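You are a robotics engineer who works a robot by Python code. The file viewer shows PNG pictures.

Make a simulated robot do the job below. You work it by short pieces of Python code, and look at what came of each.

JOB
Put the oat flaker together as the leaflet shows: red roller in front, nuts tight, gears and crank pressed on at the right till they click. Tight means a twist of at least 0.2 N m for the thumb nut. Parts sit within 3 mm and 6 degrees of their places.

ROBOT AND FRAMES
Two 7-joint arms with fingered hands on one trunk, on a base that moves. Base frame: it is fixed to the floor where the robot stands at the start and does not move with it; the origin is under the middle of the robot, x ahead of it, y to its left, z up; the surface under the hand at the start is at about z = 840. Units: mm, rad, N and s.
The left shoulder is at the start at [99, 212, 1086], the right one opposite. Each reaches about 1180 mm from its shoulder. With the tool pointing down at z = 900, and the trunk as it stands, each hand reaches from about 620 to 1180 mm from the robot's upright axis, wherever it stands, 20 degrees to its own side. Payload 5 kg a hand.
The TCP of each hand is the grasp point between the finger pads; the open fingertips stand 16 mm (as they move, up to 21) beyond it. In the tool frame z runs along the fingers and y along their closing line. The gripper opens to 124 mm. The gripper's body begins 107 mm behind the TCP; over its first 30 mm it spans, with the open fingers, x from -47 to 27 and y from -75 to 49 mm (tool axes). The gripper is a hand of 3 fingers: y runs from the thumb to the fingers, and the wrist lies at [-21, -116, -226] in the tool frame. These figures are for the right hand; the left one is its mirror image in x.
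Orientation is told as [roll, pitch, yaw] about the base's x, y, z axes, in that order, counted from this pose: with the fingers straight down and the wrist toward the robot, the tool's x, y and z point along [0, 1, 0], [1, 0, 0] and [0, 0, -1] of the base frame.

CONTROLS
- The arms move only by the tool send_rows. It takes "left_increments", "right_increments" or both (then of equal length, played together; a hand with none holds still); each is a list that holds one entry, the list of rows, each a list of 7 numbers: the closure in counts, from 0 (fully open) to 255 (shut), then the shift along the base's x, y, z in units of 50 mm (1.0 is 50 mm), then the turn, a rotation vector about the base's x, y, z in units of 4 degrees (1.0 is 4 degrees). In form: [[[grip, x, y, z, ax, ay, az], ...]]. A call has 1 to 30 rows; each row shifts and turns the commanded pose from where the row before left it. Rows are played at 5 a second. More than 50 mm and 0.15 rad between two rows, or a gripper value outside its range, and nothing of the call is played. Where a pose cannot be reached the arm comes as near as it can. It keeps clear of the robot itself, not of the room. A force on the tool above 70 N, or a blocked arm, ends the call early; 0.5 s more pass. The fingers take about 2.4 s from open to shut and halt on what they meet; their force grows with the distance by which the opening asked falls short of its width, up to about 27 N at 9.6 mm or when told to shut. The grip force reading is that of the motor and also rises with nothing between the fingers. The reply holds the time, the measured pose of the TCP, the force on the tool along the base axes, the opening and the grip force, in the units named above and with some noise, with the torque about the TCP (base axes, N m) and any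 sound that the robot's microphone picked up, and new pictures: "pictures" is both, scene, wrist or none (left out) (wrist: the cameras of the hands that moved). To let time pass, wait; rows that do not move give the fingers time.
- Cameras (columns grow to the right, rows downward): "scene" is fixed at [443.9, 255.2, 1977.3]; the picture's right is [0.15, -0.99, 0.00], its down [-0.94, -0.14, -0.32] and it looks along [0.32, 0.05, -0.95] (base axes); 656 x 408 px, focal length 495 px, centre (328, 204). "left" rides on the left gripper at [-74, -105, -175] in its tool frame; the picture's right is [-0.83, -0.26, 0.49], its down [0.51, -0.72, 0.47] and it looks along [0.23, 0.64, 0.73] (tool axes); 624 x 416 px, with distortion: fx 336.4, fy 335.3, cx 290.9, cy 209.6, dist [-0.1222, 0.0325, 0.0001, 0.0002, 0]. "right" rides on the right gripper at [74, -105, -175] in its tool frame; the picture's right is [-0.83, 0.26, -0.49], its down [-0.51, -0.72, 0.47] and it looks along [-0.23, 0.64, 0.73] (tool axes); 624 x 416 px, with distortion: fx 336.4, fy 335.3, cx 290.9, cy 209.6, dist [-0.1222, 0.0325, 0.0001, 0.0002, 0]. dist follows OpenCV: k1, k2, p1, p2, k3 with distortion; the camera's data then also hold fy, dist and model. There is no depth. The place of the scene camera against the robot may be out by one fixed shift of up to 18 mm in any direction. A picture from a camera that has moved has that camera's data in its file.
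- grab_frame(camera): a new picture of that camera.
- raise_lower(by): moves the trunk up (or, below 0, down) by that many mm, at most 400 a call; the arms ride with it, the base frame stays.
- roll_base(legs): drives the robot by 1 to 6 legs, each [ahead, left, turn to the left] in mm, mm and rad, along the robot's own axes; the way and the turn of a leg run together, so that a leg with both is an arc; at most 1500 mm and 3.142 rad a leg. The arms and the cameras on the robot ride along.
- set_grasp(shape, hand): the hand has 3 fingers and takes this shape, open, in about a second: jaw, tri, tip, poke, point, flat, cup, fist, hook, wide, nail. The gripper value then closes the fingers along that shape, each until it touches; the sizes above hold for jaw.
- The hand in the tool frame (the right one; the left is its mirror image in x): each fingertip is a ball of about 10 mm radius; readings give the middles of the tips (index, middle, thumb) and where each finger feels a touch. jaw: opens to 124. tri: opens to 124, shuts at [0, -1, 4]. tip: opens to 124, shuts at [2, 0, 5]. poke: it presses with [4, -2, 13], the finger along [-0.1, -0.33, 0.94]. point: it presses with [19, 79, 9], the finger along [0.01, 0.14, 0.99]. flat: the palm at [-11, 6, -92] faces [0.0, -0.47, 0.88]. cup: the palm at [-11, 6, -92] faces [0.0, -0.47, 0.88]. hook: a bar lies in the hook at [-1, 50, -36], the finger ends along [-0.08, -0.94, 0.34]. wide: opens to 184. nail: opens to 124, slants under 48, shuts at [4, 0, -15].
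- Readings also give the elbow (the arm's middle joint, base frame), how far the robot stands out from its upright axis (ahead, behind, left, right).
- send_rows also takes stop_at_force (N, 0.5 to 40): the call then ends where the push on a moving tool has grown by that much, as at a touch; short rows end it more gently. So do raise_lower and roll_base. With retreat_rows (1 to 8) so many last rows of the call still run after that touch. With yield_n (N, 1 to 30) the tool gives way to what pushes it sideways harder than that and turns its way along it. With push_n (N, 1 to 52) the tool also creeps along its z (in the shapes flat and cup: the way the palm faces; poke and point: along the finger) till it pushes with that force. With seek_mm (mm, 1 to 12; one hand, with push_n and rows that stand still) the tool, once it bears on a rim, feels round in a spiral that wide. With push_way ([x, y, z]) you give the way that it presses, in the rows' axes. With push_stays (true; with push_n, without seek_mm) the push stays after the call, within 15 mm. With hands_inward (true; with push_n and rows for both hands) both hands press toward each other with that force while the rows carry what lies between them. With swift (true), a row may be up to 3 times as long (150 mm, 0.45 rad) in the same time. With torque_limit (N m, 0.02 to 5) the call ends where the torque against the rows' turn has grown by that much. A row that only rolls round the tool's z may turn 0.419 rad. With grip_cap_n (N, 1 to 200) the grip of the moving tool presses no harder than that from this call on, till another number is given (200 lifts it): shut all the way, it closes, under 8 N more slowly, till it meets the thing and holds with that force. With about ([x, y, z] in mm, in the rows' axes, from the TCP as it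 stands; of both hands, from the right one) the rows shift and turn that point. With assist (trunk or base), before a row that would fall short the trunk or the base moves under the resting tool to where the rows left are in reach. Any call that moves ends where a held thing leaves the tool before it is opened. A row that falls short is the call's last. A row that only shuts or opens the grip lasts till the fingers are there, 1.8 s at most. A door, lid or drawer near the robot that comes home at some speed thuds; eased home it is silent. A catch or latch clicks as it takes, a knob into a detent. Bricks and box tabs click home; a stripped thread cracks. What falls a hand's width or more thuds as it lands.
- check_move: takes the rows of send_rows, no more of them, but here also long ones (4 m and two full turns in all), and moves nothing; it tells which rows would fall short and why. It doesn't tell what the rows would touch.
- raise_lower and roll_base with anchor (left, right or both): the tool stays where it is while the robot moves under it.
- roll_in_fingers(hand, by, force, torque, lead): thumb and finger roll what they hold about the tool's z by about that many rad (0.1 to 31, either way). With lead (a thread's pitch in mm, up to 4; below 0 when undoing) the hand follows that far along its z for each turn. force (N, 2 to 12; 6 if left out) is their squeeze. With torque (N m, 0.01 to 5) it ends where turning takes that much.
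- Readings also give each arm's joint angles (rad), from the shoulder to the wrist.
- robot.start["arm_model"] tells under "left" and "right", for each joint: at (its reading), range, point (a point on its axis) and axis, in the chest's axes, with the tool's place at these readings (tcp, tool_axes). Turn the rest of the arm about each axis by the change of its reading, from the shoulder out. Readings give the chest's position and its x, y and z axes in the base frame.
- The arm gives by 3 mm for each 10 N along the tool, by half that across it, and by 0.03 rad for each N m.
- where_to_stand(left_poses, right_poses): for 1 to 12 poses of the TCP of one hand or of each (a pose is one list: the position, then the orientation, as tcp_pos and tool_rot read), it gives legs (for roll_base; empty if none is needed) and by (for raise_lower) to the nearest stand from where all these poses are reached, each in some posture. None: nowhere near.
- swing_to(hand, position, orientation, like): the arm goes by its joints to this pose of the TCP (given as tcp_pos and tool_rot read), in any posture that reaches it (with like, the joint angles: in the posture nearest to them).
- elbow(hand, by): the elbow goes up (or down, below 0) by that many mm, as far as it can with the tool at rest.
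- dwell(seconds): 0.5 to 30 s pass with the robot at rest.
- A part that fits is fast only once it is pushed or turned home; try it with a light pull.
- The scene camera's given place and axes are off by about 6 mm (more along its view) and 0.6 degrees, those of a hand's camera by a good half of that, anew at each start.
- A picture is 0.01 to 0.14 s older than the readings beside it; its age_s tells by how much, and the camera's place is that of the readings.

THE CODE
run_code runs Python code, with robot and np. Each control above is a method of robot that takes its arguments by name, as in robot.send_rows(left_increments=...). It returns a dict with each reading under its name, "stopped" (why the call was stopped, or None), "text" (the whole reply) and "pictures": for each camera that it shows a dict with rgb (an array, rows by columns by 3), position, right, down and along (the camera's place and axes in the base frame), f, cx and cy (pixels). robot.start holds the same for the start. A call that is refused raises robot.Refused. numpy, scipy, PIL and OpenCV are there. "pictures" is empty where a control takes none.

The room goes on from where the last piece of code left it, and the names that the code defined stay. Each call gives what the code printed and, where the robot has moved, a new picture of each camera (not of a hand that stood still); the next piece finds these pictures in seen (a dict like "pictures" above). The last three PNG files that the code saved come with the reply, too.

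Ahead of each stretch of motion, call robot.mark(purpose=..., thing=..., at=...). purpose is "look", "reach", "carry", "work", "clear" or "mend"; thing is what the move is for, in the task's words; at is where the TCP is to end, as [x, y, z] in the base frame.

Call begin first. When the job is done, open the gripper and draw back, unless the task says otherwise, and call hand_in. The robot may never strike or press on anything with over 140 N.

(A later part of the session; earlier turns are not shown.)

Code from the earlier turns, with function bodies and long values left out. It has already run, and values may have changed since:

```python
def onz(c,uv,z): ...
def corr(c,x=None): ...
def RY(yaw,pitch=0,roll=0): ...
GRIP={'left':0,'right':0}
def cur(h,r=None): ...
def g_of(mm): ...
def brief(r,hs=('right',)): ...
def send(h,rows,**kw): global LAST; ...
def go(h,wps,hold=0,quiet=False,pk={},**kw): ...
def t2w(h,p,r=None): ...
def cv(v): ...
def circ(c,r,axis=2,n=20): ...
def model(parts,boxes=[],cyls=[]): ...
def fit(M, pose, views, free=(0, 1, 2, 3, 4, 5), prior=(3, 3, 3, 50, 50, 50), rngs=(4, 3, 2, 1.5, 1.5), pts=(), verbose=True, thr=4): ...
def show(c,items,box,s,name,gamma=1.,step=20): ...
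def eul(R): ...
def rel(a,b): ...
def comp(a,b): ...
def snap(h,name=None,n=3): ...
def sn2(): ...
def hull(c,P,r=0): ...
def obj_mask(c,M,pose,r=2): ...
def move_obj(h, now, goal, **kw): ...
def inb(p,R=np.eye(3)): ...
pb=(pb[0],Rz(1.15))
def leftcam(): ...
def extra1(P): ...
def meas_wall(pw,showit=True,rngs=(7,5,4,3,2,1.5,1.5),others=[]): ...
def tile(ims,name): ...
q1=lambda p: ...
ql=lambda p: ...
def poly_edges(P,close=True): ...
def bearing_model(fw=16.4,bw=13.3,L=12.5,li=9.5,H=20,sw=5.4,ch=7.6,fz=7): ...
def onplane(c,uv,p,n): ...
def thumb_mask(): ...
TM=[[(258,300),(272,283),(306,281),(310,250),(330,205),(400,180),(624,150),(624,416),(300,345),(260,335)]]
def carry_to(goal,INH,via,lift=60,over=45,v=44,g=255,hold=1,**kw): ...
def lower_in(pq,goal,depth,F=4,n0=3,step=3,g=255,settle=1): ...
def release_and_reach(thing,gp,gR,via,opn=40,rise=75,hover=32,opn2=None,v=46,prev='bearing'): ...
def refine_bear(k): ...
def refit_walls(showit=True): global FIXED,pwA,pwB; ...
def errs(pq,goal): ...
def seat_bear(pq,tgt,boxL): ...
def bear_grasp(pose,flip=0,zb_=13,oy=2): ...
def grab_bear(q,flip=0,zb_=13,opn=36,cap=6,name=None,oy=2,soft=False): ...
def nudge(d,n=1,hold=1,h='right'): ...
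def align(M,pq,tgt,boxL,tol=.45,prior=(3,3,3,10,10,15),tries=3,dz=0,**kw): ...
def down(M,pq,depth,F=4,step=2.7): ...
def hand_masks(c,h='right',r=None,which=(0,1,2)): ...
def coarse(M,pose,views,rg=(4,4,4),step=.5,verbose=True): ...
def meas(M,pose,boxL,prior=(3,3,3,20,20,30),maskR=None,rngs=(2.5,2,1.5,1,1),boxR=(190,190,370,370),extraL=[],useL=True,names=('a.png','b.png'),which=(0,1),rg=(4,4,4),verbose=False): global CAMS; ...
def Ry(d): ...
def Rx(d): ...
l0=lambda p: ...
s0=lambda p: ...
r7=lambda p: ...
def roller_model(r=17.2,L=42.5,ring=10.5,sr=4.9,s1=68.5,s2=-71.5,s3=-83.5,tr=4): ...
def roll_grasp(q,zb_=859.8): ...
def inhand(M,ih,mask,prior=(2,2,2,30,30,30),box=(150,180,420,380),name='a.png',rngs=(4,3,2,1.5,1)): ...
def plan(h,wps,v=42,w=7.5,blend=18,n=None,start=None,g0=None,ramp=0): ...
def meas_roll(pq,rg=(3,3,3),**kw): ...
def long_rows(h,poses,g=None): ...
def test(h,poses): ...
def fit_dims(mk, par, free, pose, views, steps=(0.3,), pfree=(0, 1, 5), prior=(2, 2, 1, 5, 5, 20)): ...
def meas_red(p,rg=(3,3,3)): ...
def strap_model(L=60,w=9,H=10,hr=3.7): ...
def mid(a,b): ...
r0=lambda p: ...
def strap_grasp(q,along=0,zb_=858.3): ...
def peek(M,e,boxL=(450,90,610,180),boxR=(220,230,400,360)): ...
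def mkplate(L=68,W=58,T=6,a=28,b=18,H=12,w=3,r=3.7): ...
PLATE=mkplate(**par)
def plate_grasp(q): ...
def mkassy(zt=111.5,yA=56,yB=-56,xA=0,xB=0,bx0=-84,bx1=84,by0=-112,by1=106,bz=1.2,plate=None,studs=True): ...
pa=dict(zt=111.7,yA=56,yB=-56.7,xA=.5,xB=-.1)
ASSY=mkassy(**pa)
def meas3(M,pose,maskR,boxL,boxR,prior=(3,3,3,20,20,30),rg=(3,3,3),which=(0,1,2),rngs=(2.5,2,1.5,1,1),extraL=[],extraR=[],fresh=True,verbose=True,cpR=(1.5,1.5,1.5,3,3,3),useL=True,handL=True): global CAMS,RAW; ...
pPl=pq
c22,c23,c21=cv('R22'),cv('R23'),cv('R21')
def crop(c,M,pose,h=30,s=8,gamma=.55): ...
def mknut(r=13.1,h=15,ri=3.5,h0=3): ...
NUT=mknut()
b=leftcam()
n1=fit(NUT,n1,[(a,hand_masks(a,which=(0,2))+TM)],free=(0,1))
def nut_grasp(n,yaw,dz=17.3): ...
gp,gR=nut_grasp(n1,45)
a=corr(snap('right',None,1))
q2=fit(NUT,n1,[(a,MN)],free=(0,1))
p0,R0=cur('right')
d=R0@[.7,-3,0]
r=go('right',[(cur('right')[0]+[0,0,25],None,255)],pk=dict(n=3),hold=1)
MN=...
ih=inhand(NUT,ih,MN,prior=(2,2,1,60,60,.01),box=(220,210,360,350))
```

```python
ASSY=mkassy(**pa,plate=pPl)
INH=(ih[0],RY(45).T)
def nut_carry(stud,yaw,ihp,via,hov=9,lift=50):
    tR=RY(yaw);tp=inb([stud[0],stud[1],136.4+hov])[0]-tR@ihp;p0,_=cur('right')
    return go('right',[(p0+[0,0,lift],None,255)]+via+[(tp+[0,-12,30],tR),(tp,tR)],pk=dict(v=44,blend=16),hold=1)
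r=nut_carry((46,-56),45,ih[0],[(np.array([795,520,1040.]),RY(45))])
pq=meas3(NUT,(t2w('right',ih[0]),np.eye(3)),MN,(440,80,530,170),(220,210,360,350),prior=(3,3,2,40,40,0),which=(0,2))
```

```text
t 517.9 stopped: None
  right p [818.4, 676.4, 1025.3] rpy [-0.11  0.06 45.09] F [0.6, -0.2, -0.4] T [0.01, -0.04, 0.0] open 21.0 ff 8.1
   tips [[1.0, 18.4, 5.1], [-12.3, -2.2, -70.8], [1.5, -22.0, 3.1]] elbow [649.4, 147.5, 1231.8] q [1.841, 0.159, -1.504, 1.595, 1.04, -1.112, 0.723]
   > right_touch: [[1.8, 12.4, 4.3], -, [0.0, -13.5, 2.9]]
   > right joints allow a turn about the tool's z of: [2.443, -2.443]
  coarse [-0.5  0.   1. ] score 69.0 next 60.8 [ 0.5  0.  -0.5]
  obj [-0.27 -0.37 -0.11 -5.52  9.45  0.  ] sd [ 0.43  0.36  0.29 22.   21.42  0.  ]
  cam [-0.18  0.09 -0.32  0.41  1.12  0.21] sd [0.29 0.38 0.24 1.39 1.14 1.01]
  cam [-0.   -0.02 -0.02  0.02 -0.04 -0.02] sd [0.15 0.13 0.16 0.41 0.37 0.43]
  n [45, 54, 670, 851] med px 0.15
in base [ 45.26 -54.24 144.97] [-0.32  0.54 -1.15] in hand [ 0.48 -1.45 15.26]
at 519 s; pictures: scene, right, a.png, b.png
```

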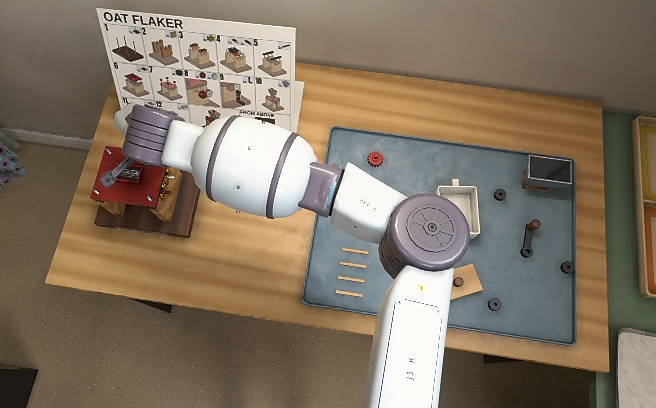

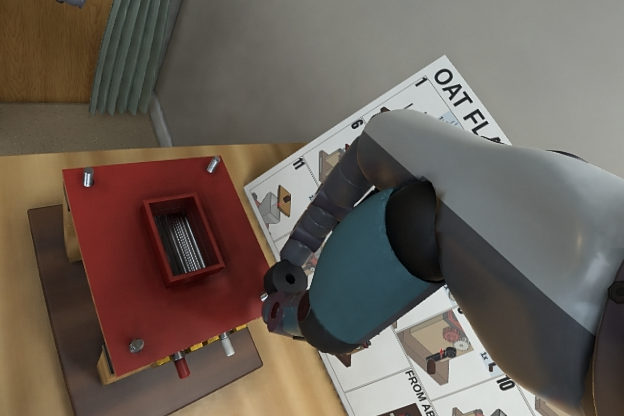

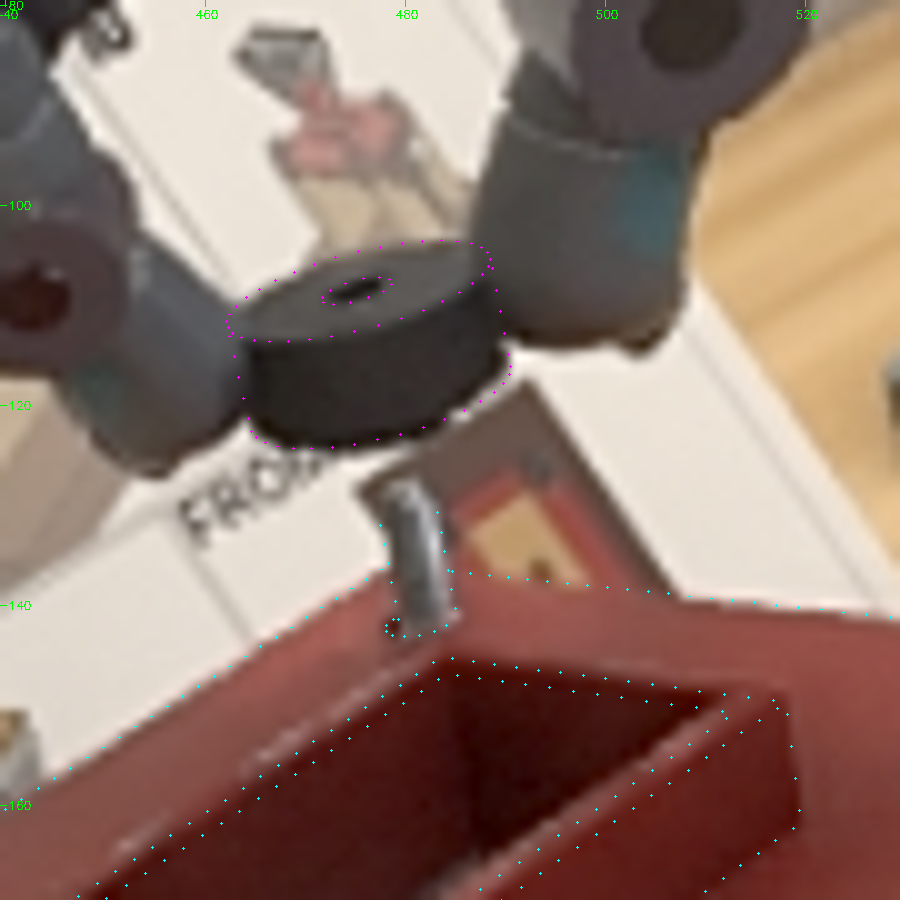

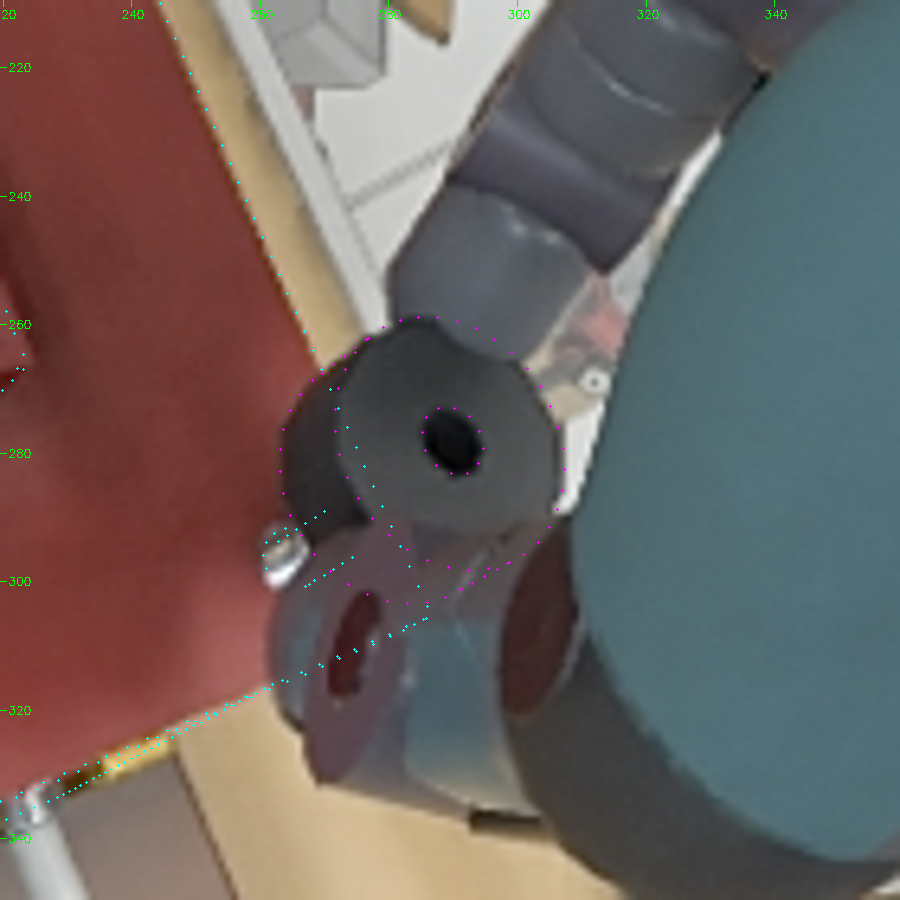

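```python
def nut_align(pq,stud,boxL,z=139.5,tol=.5,tries=3,**kw):
    for i in range(tries):
        d=inb([stud[0],stud[1],z])[0]-pq[0]
        if i>0: d[2]=0
        if i>0 and np.linalg.norm(d[:2])<tol: break
        nudge(d,n=2 if i==0 else 1);pq=meas3(NUT,(pq[0]+d,pq[1]),MN,boxL,(220,210,360,350),prior=(3,3,2,40,40,0),which=(0,2),rg=(2,2,2),verbose=False,**kw)
    return pq
pq=nut_align(pq,(46,-56),(440,80,530,170),tries=1)
```

```text
in base [ 46.79 -56.77 139.66] [-0.47  0.84 -1.15] in hand [ 0.14 -0.27 15.28]
at 522 s; pictures: scene, right, a.png, b.png
```

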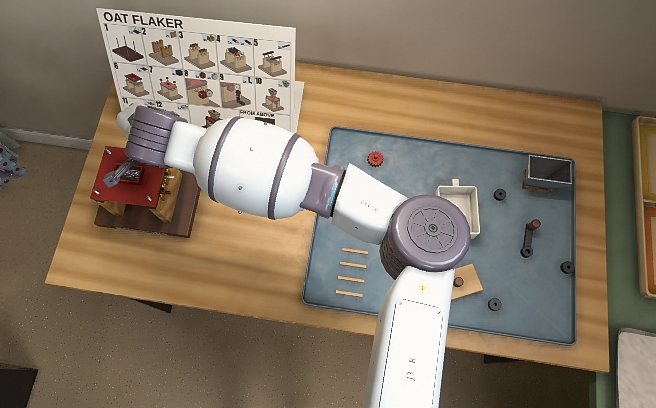

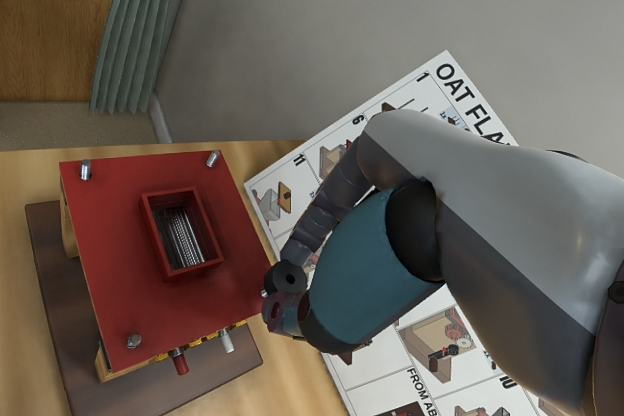

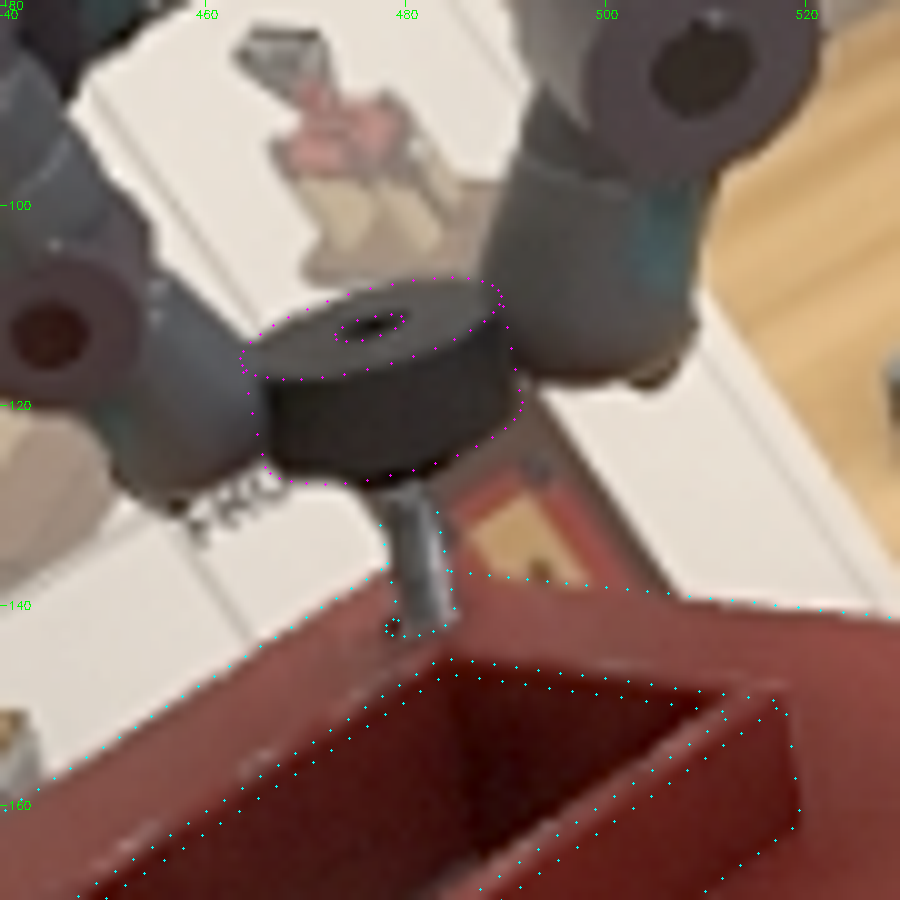

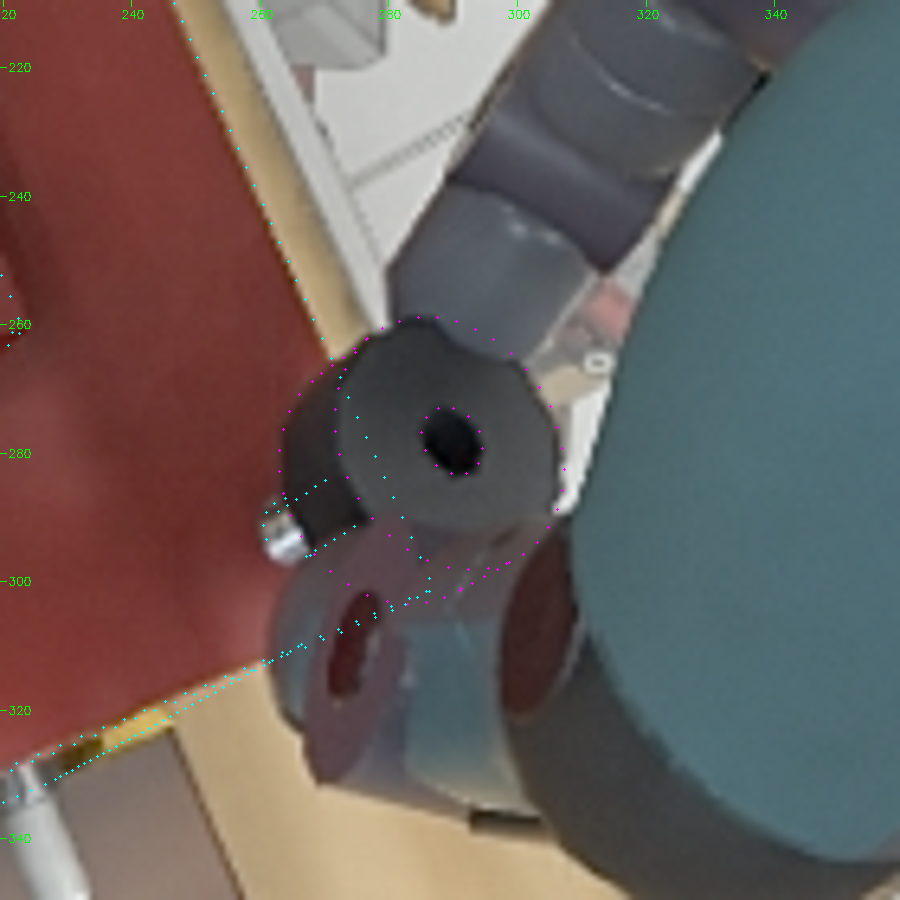

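```python
d=inb([46.1,-56.1,139])[0]-pq[0];ih=rel(cur('right'),pq)
rows=[[255]+(d/50).tolist()+[0,0,0]]+[[255,0,0,-1.5/50,0,0,0]]*9
r=send('right',rows,stop_at_force=2.5);brief(r)
pq=meas3(NUT,comp(cur('right'),ih),MN,(440,80,530,170),(220,210,360,350),prior=(3,3,2,60,60,0),which=(0,2),rg=(2,2,3),verbose=False)
```

```text
t 526.7 stopped: stopped in row 10 (right hand): the force on the tool changed by as much as was asked; the commanded pose now lies on the row's line, as far along as the tool got
  right p [819.9, 674.7, 1006.4] rpy [-0.17  0.06 44.75] F [-1.8, 1.5, -0.1] T [0.07, -0.01, 0.0] open 21.1 ff 8.0
   tips [[1.6, 17.9, 4.3], [-12.3, -2.2, -70.8], [2.8, -21.5, 3.1]] elbow [648.7, 145.1, 1223.2] q [1.817, 0.162, -1.515, 1.593, 1.012, -1.098, 0.731]
   > right_touch: [[3.6, 10.8, 5.9], -, [0.4, -13.0, 2.5]]
   > right joints allow a turn about the tool's z of: [2.443, -2.443]
   > stopped in row 10 (right hand): the force on the tool changed by as much as was asked; the commanded pose now lies on the row's line, as far along as the tool got
in base [ 45.61 -56.18 125.56] [-0.1   0.58 -1.49] in hand [ 1.1  -2.41 15.78]
at 527 s; pictures: scene, right, a.png, b.png
```

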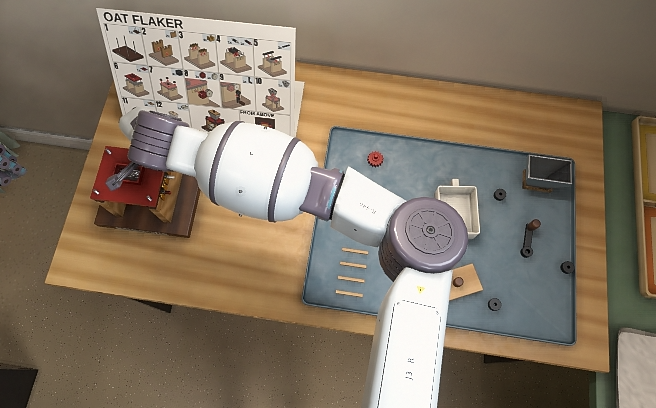

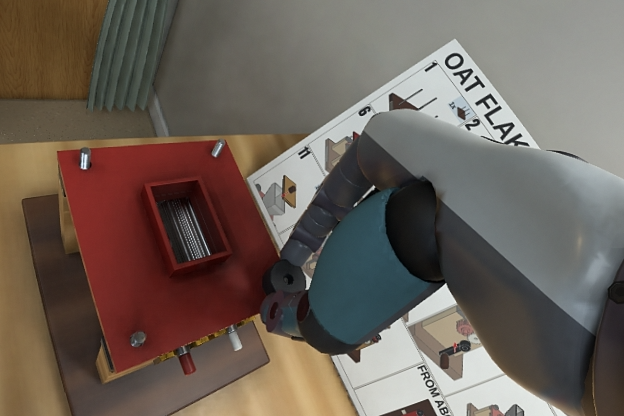

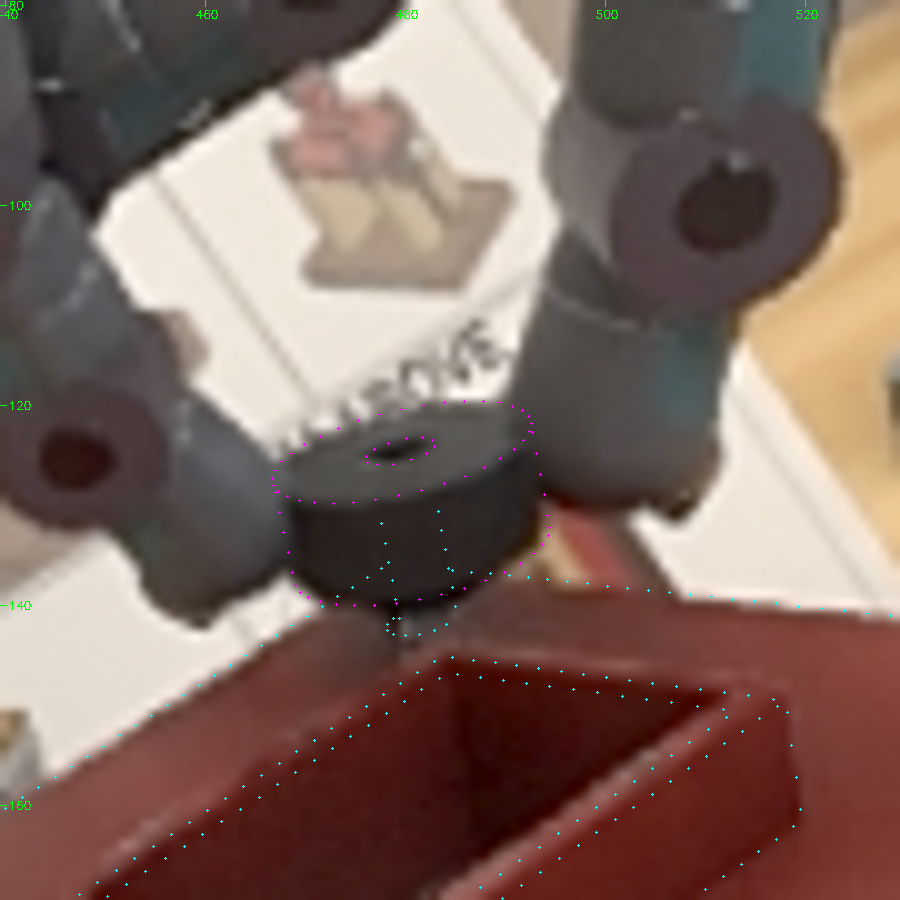

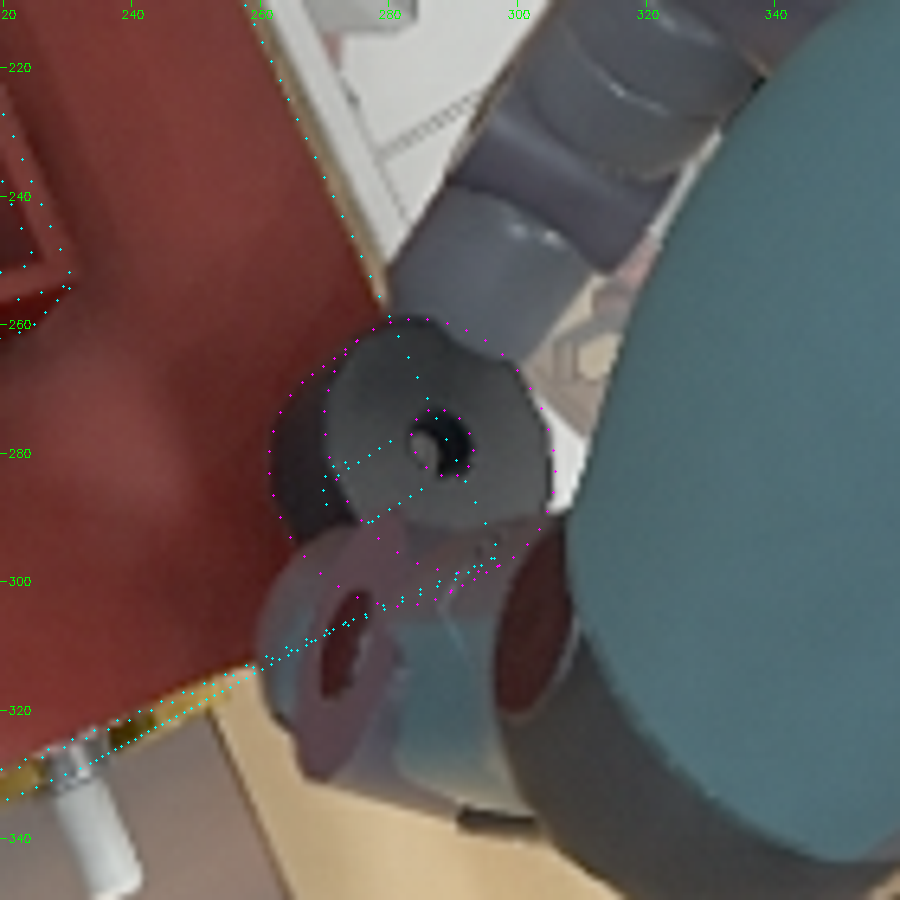

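```python
ih=rel(cur('right'),pq)
r=send('right',[[255,-.7/50,.6/50,0,0,0,0]]);print(r['right_force'])
r=send('right',[[255,0,0,-1/50,0,0,0]]*7,stop_at_force=3);brief(r)
pq=meas3(NUT,comp(cur('right'),ih),MN,(440,80,530,170),(220,210,360,350),prior=(3,3,2,60,60,0),which=(0,2),rg=(2,2,3),verbose=False)
```

```text
[-1.2, 1.7, -0.6]
t 531.1 stopped: stopped in row 3 (right hand): the force on the tool changed by as much as was asked; the commanded pose now lies on the row's line, as far along as the tool got
  right p [818.0, 674.6, 1006.6] rpy [-0.06  0.   44.69] F [-0.3, 2.2, 1.3] T [0.01, -0.01, -0.04] open 22.5 ff 7.8
   tips [[1.6, 17.9, 4.3], [-12.3, -2.2, -70.8], [0.6, -21.5, 3.5]] elbow [650.5, 146.9, 1220.9] q [1.815, 0.161, -1.513, 1.595, 1.009, -1.101, 0.735]
   > right_touch: [[2.0, 10.0, 4.8], -, [-0.5, -14.8, 3.6]]
   > right joints allow a turn about the tool's z of: [2.443, -2.443]
   > stopped in row 3 (right hand): the force on the tool changed by as much as was asked; the commanded pose now lies on the row's line, as far along as the tool got
in base [ 45.53 -56.21 125.55] [-0.04  0.48 -1.55] in hand [-0.16 -1.09 15.99]
at 532 s; pictures: scene, a.png, b.png
```

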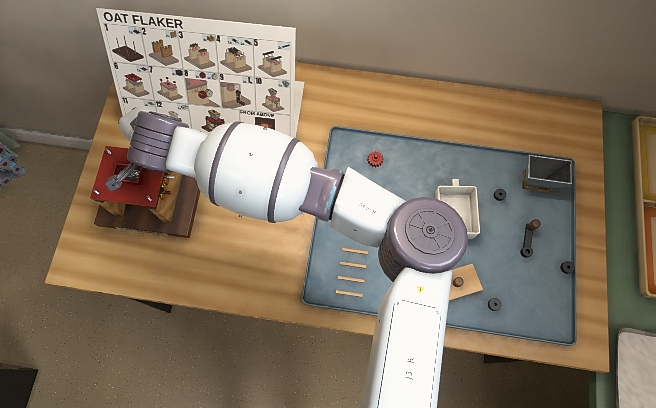

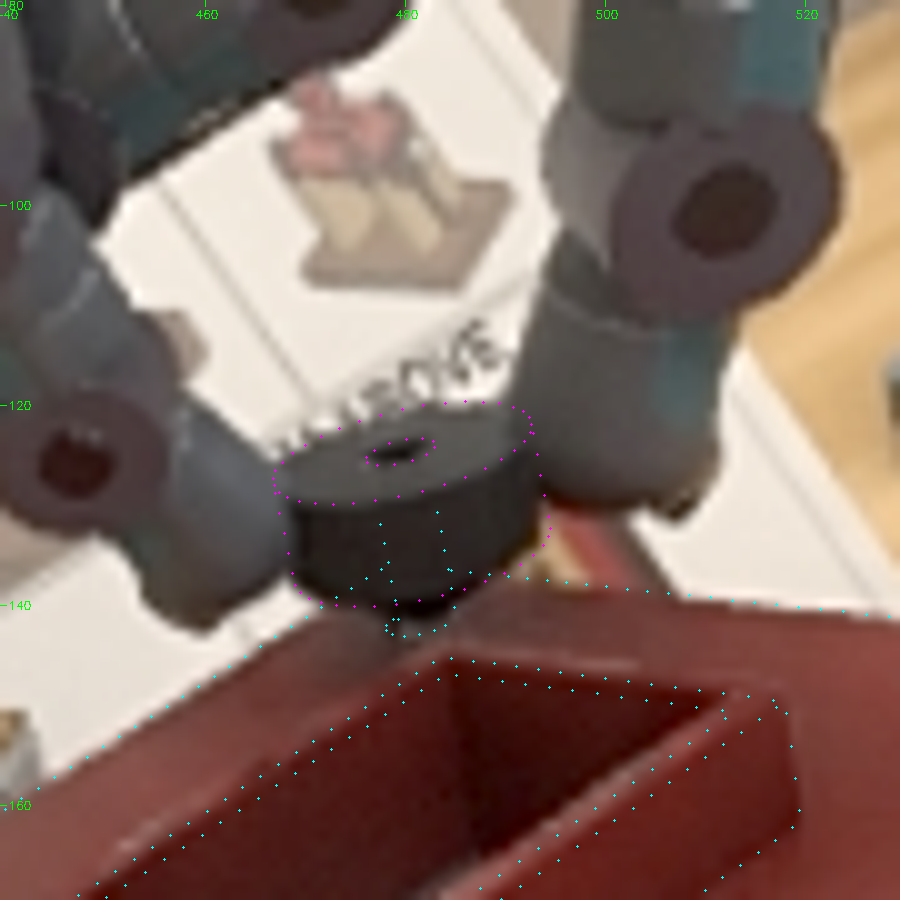

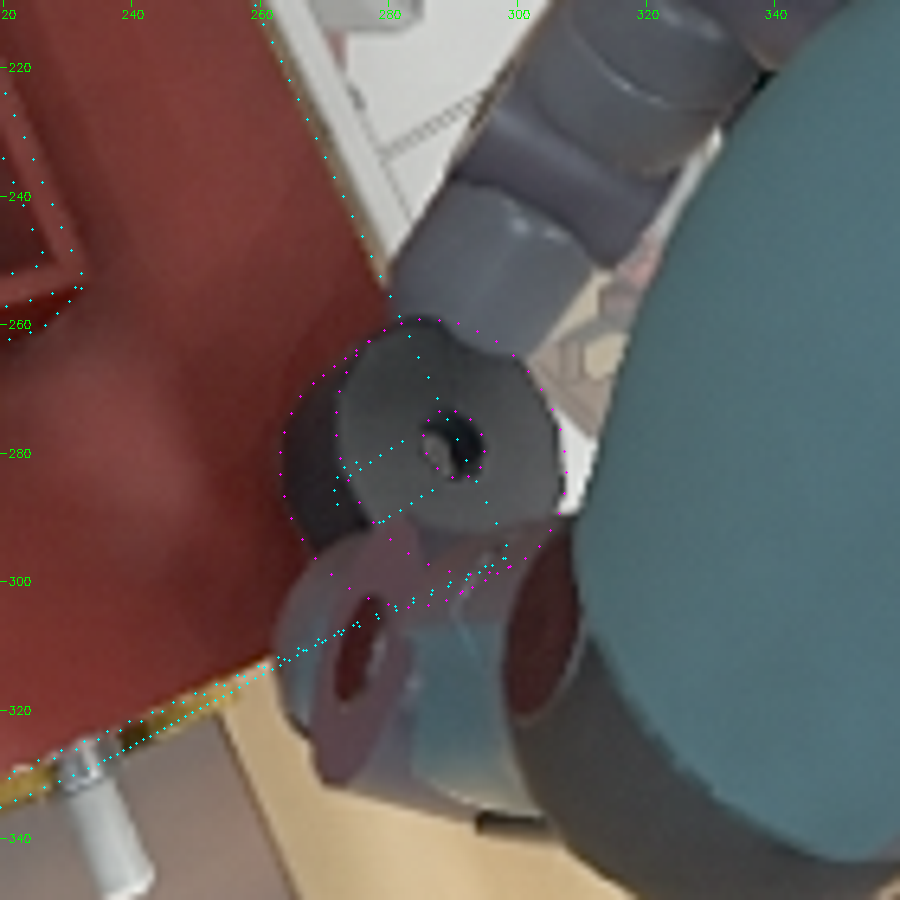

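```python
robot.mark(purpose='work',thing='first thumb nut',at=(cur('right')[0]-[0,0,5]).tolist())
r=robot.roll_in_fingers(hand='right',by=6.3,force=6,torque=0.3,lead=1.25);LAST=r;brief(r);print({k:v for k,v in r.items() if not k.startswith(('left','right','text','pictures'))})
pq=meas3(NUT,(pq[0]-[0,0,1.2],pq[1]),MN,(440,80,530,170),(220,210,360,350),prior=(3,3,2,60,60,0),which=(0,2),rg=(1,1,3),verbose=False)
```

```text
t 550.7 stopped: None
  right p [818.3, 673.8, 1004.8] rpy [-0.06  0.   44.69] F [1.1, 0.8, 0.3] T [-0.01, -0.01, -0.03] open 25.9 ff 0.1
   tips [[8.4, 21.2, 4.9], [-11.6, -3.7, -60.7], [-7.4, -23.9, 4.1]] elbow [651.2, 144.5, 1221.4] q [1.813, 0.162, -1.515, 1.595, 1.007, -1.1, 0.733]
   > fingers rolled: 6.283
   > strokes: 9
{'stopped': None, 't': 550.7, 'trunk travel left (down, up)': [-479.0, 84.0], 'robot x, y, heading': [119.6, 403.9, -0.01], 'stands out': [754.0, 260.0, 739.0, 321.0], 'chest position': [159.6, 403.9, 1295.7], 'chest axes': [[0.9242, -0.0073, -0.3819], [0.0079, 1.0, 0.0], [0.3819, -0.003, 0.9242]], 'fingers rolled': 6.283, 'strokes': 9}
in base [ 45.7  -55.86 124.01] [ 0.58  0.25 -1.55] in hand [ 0.75 -0.37 15.72]
at 551 s; pictures: scene, right, a.png, b.png
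```

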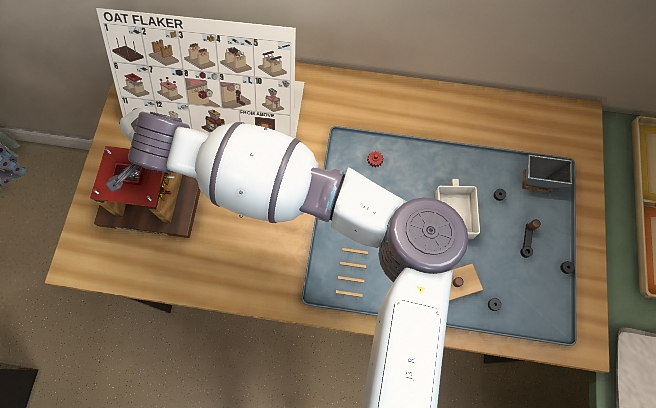

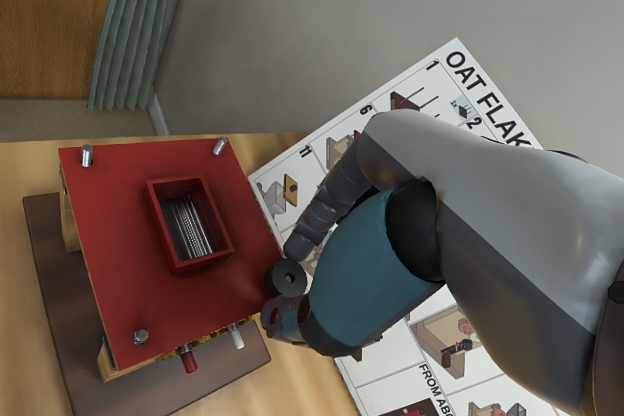

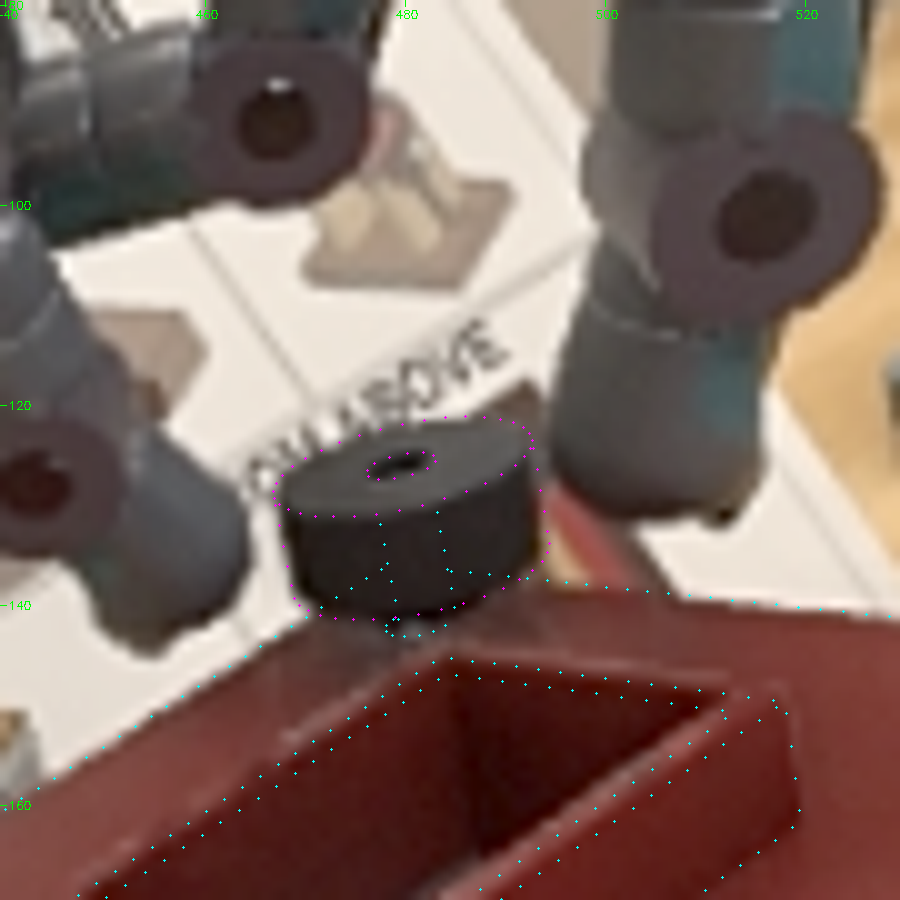

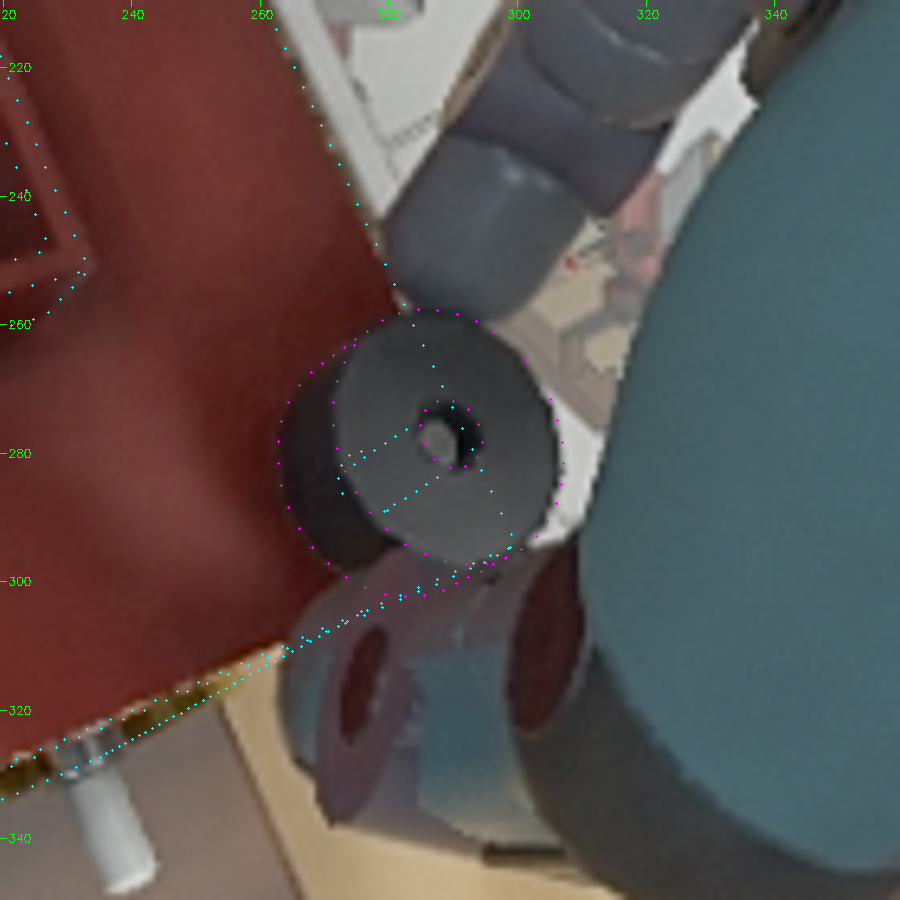

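```python
r=robot.roll_in_fingers(hand='right',by=20,force=6,torque=0.3,lead=1.2);LAST=r;brief(r)
pq=meas3(NUT,(pq[0]-[0,0,3],pq[1]),MN,(440,80,530,170),(220,210,360,350),prior=(3,3,2,60,60,0),which=(0,2),rg=(1,1,3),verbose=False)
```

```text
t 638.9 stopped: the twist at the wrist rose to the torque asked for
  right p [815.8, 673.4, 1002.5] rpy [ 0.23  0.29 66.58] F [-0.1, 0.0, 0.2] T [0.0, -0.04, 0.0] open 48.9 ff 0.1
   tips [[1.0, 34.5, 4.9], [-13.7, -4.2, -57.1], [-0.2, -36.7, 3.2]] elbow [650.4, 139.1, 1232.9] q [1.85, 0.178, -1.553, 1.515, 1.342, -0.932, 0.208]
   > left_mean force: [-0.1, 0.21, 0.14]
   > right_mean force: [-0.03, 0.76, 0.12]
   > fingers rolled: 15.917
   > strokes: 22
   > stopped: the twist at the wrist rose to the torque asked for
in base [ 46.46 -56.16 121.38] [ 0.41  0.3  -1.55] in hand [-2.19  1.42 16.04]
at 640 s; pictures: scene, right, a.png, b.png
```

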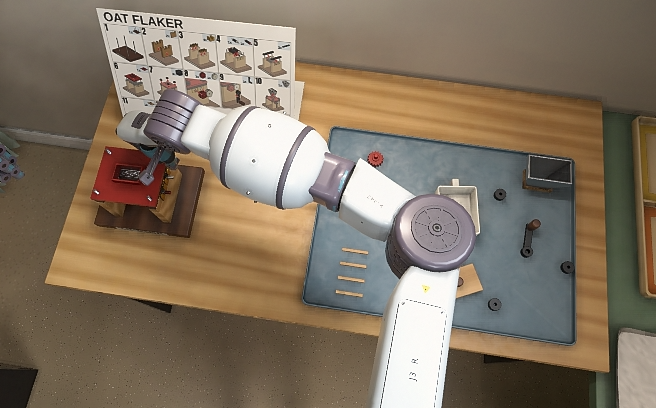

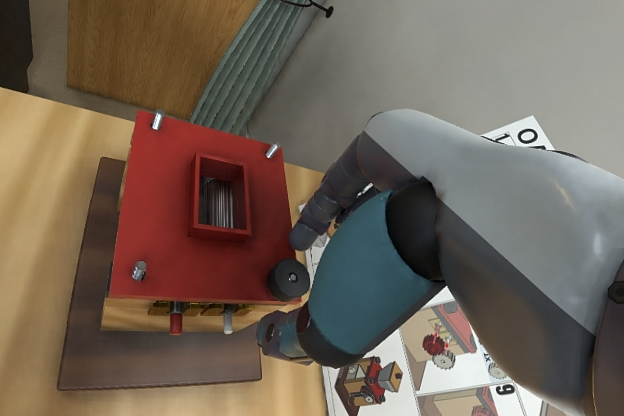

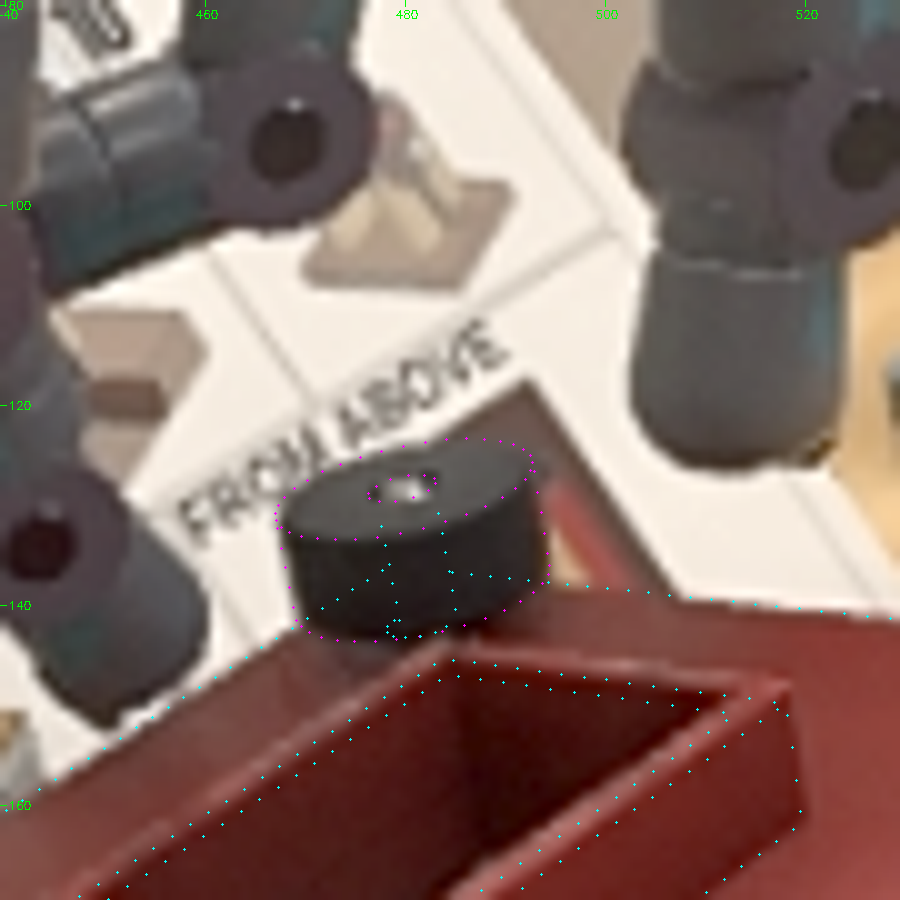

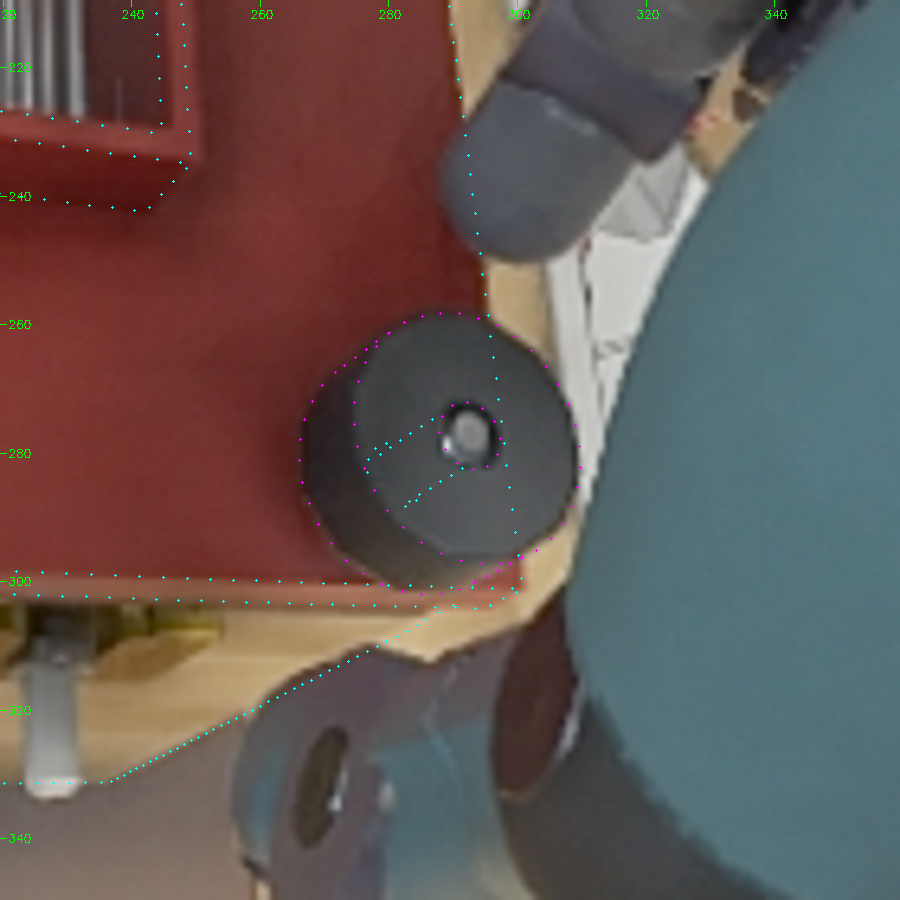

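```python
NUTS={'RR':pq}
def to_nut(name,prev,n,yaw,via,opn=38):
    p0,R0=cur('right');gp,gR=nut_grasp(n,yaw)
    robot.mark(purpose='clear',thing=prev,at=(p0+[0,0,45]).tolist())
    robot.mark(purpose='reach',thing=name,at=gp.tolist())
    g0=min(GRIP['right'],g_of(opn))
    return go('right',[(p0+[0,0,50],None,g0)]+via+[(gp+[0,12,85],gR,g_of(opn)),(gp+[0,0,22],gR)],pk=dict(v=46,blend=14),hold=1)
GRIP['right']=g_of(48)
n2=(np.array([900.,-80,846.7]),np.eye(3))
r=to_nut('second thumb nut','first thumb nut',n2,35,[(np.array([825,500,1050.]),RY(55),g_of(38))])
a=corr(snap('right','R25',2));MO=hand_masks(a,which=(0,2))+TM
n2=coarse(NUT,n2,[(a,MO)],(5,5,0));n2=fit(NUT,n2,[(a,MO)],free=(0,1),rngs=(2,1.5,1));print(n2[0])
show(a,[(NUT,n2)],(200,200,380,380),4.5,'a.png',.6)
```

```text
t 644.8 stopped: None
  right p [902.3, -79.6, 887.6] rpy [-0.06 -0.17 35.24] F [-0.8, 0.5, -0.3] T [0.0, 0.0, 0.01] open 38.7 ff 0.0
   tips [[1.1, 28.0, 4.5], [-13.7, -4.2, -57.1], [-0.3, -29.8, 3.2]] elbow [393.9, -230.1, 1215.8] q [1.618, 1.138, -1.457, 1.375, 1.801, -0.763, -0.555]
   > right joints allow a turn about the tool's z of: [3.316, -2.269]
  coarse [-1.5  1.5  0. ] score 23.5 next 15.9 [-2.5  0.   0. ]
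fit dx [ 0.12 -0.11  0.    0.    0.    0.  ] sd [0.12 0.11] n [41] med px 0.21
[898.62 -78.61 846.7 ]
at 645 s; pictures: scene, right, a.png
```

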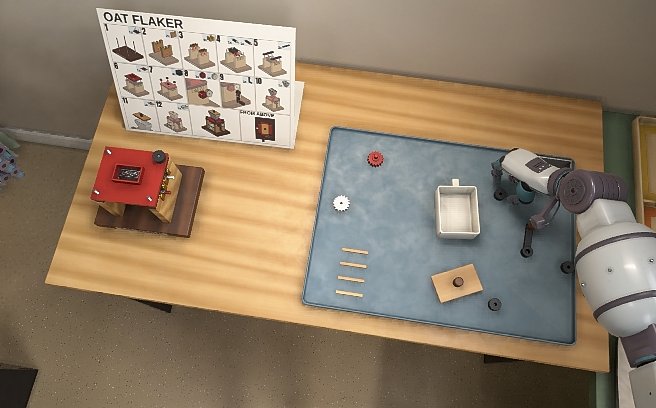

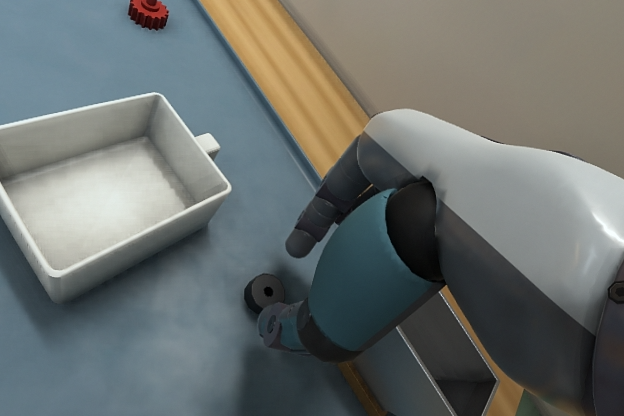

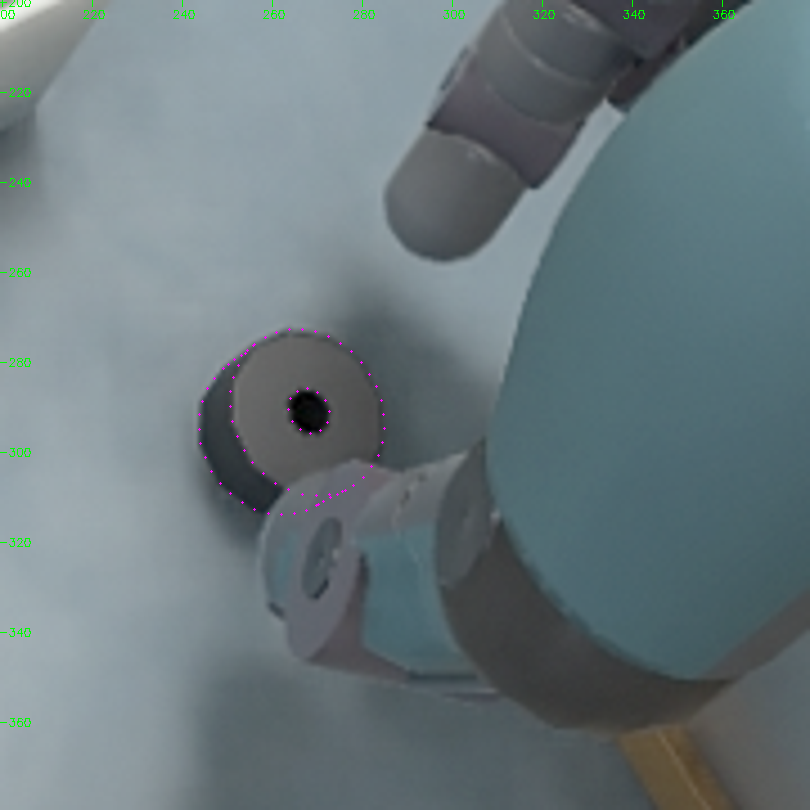

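```python
def nut_grasp(n,yaw,dz=17.3):
    R=RY(yaw);return n[0]+R@[-.5,1.3,0]+[0,0,dz],R
MO2=[np.array([(280,250),(284,232),(310,190),(460,190),(460,290),(365,355),(335,365),(300,358),(262,347),(256,322),(262,308),(280,300),(308,297),(312,262),(296,262)],np.float32)]
def nut_pick(name,n,yaw,stud,opn=37):
    gp,gR=nut_grasp(n,yaw)
    robot.mark(purpose='reach',thing=name,at=gp.tolist())
    r=go('right',[(gp+[0,0,10],gR,g_of(opn))],pk=dict(n=2),quiet=True)
    r=go('right',[(gp,gR,g_of(opn))],pk=dict(n=3),stop_at_force=3,quiet=True);print(r['stopped'],r['right_force'],r['right_tcp_pos'],r.get('right_touch'))
    a=corr(snap('right',None,1));q=coarse(NUT,n,[(a,MO2)],(3,3,0));q=fit(NUT,q,[(a,MO2)],free=(0,1),rngs=(2,1.5,1))
    h=rel(cur('right'),q)[0];print('nut in tool',h)
    assert np.abs(h[:2]-[.5,-1.3]).max()<5.5 and 14<h[2]<19.5
    d=cur('right')[1]@[h[0]-.5,h[1]+1.3,0]
    r=send('right',[[g_of(34)]+(d/50).tolist()+[0,0,0],[255,0,0,0,0,0,0],[255,0,0,0,0,0,0]],grip_cap_n=8);print(r['right_opening'],r['right_touch'])
    robot.mark(purpose='carry',thing=name,at=inb([stud[0],stud[1],141])[0].tolist())
    r=go('right',[(cur('right')[0]+[0,0,25],None,255)],pk=dict(n=3),quiet=True)
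    ih=(np.array([.5,-1.,h[2]]),rel(cur('right'),n)[1])
    return inhand(NUT,ih,MN,prior=(2,2,1,60,60,.01),box=(220,210,360,350))
ih=nut_pick('second thumb nut',n2,35,(-46,56))
```

```text
None [0.5, 0.1, 0.0] [898.6, -74.6, 862.3] [[4.4, 31.2, 15.6], None, None]
  coarse [0. 1. 0.] score 29.2 next 16.9 [-1.5  0.   0. ]
fit dx [-0.02  0.12  0.    0.    0.    0.  ] sd [0.12 0.11] n [50] med px 0.145
nut in tool [-2.42 -1.63 15.6 ]
24.4 [[3.6, 12.5, 5.3], None, [-0.8, -13.1, 3.1]]
t 651.9 in hand [ 0.06  0.37 15.3 ] world rot [-0.19  0.55 -0.  ]
at 652 s; pictures: scene, right, a.png
```

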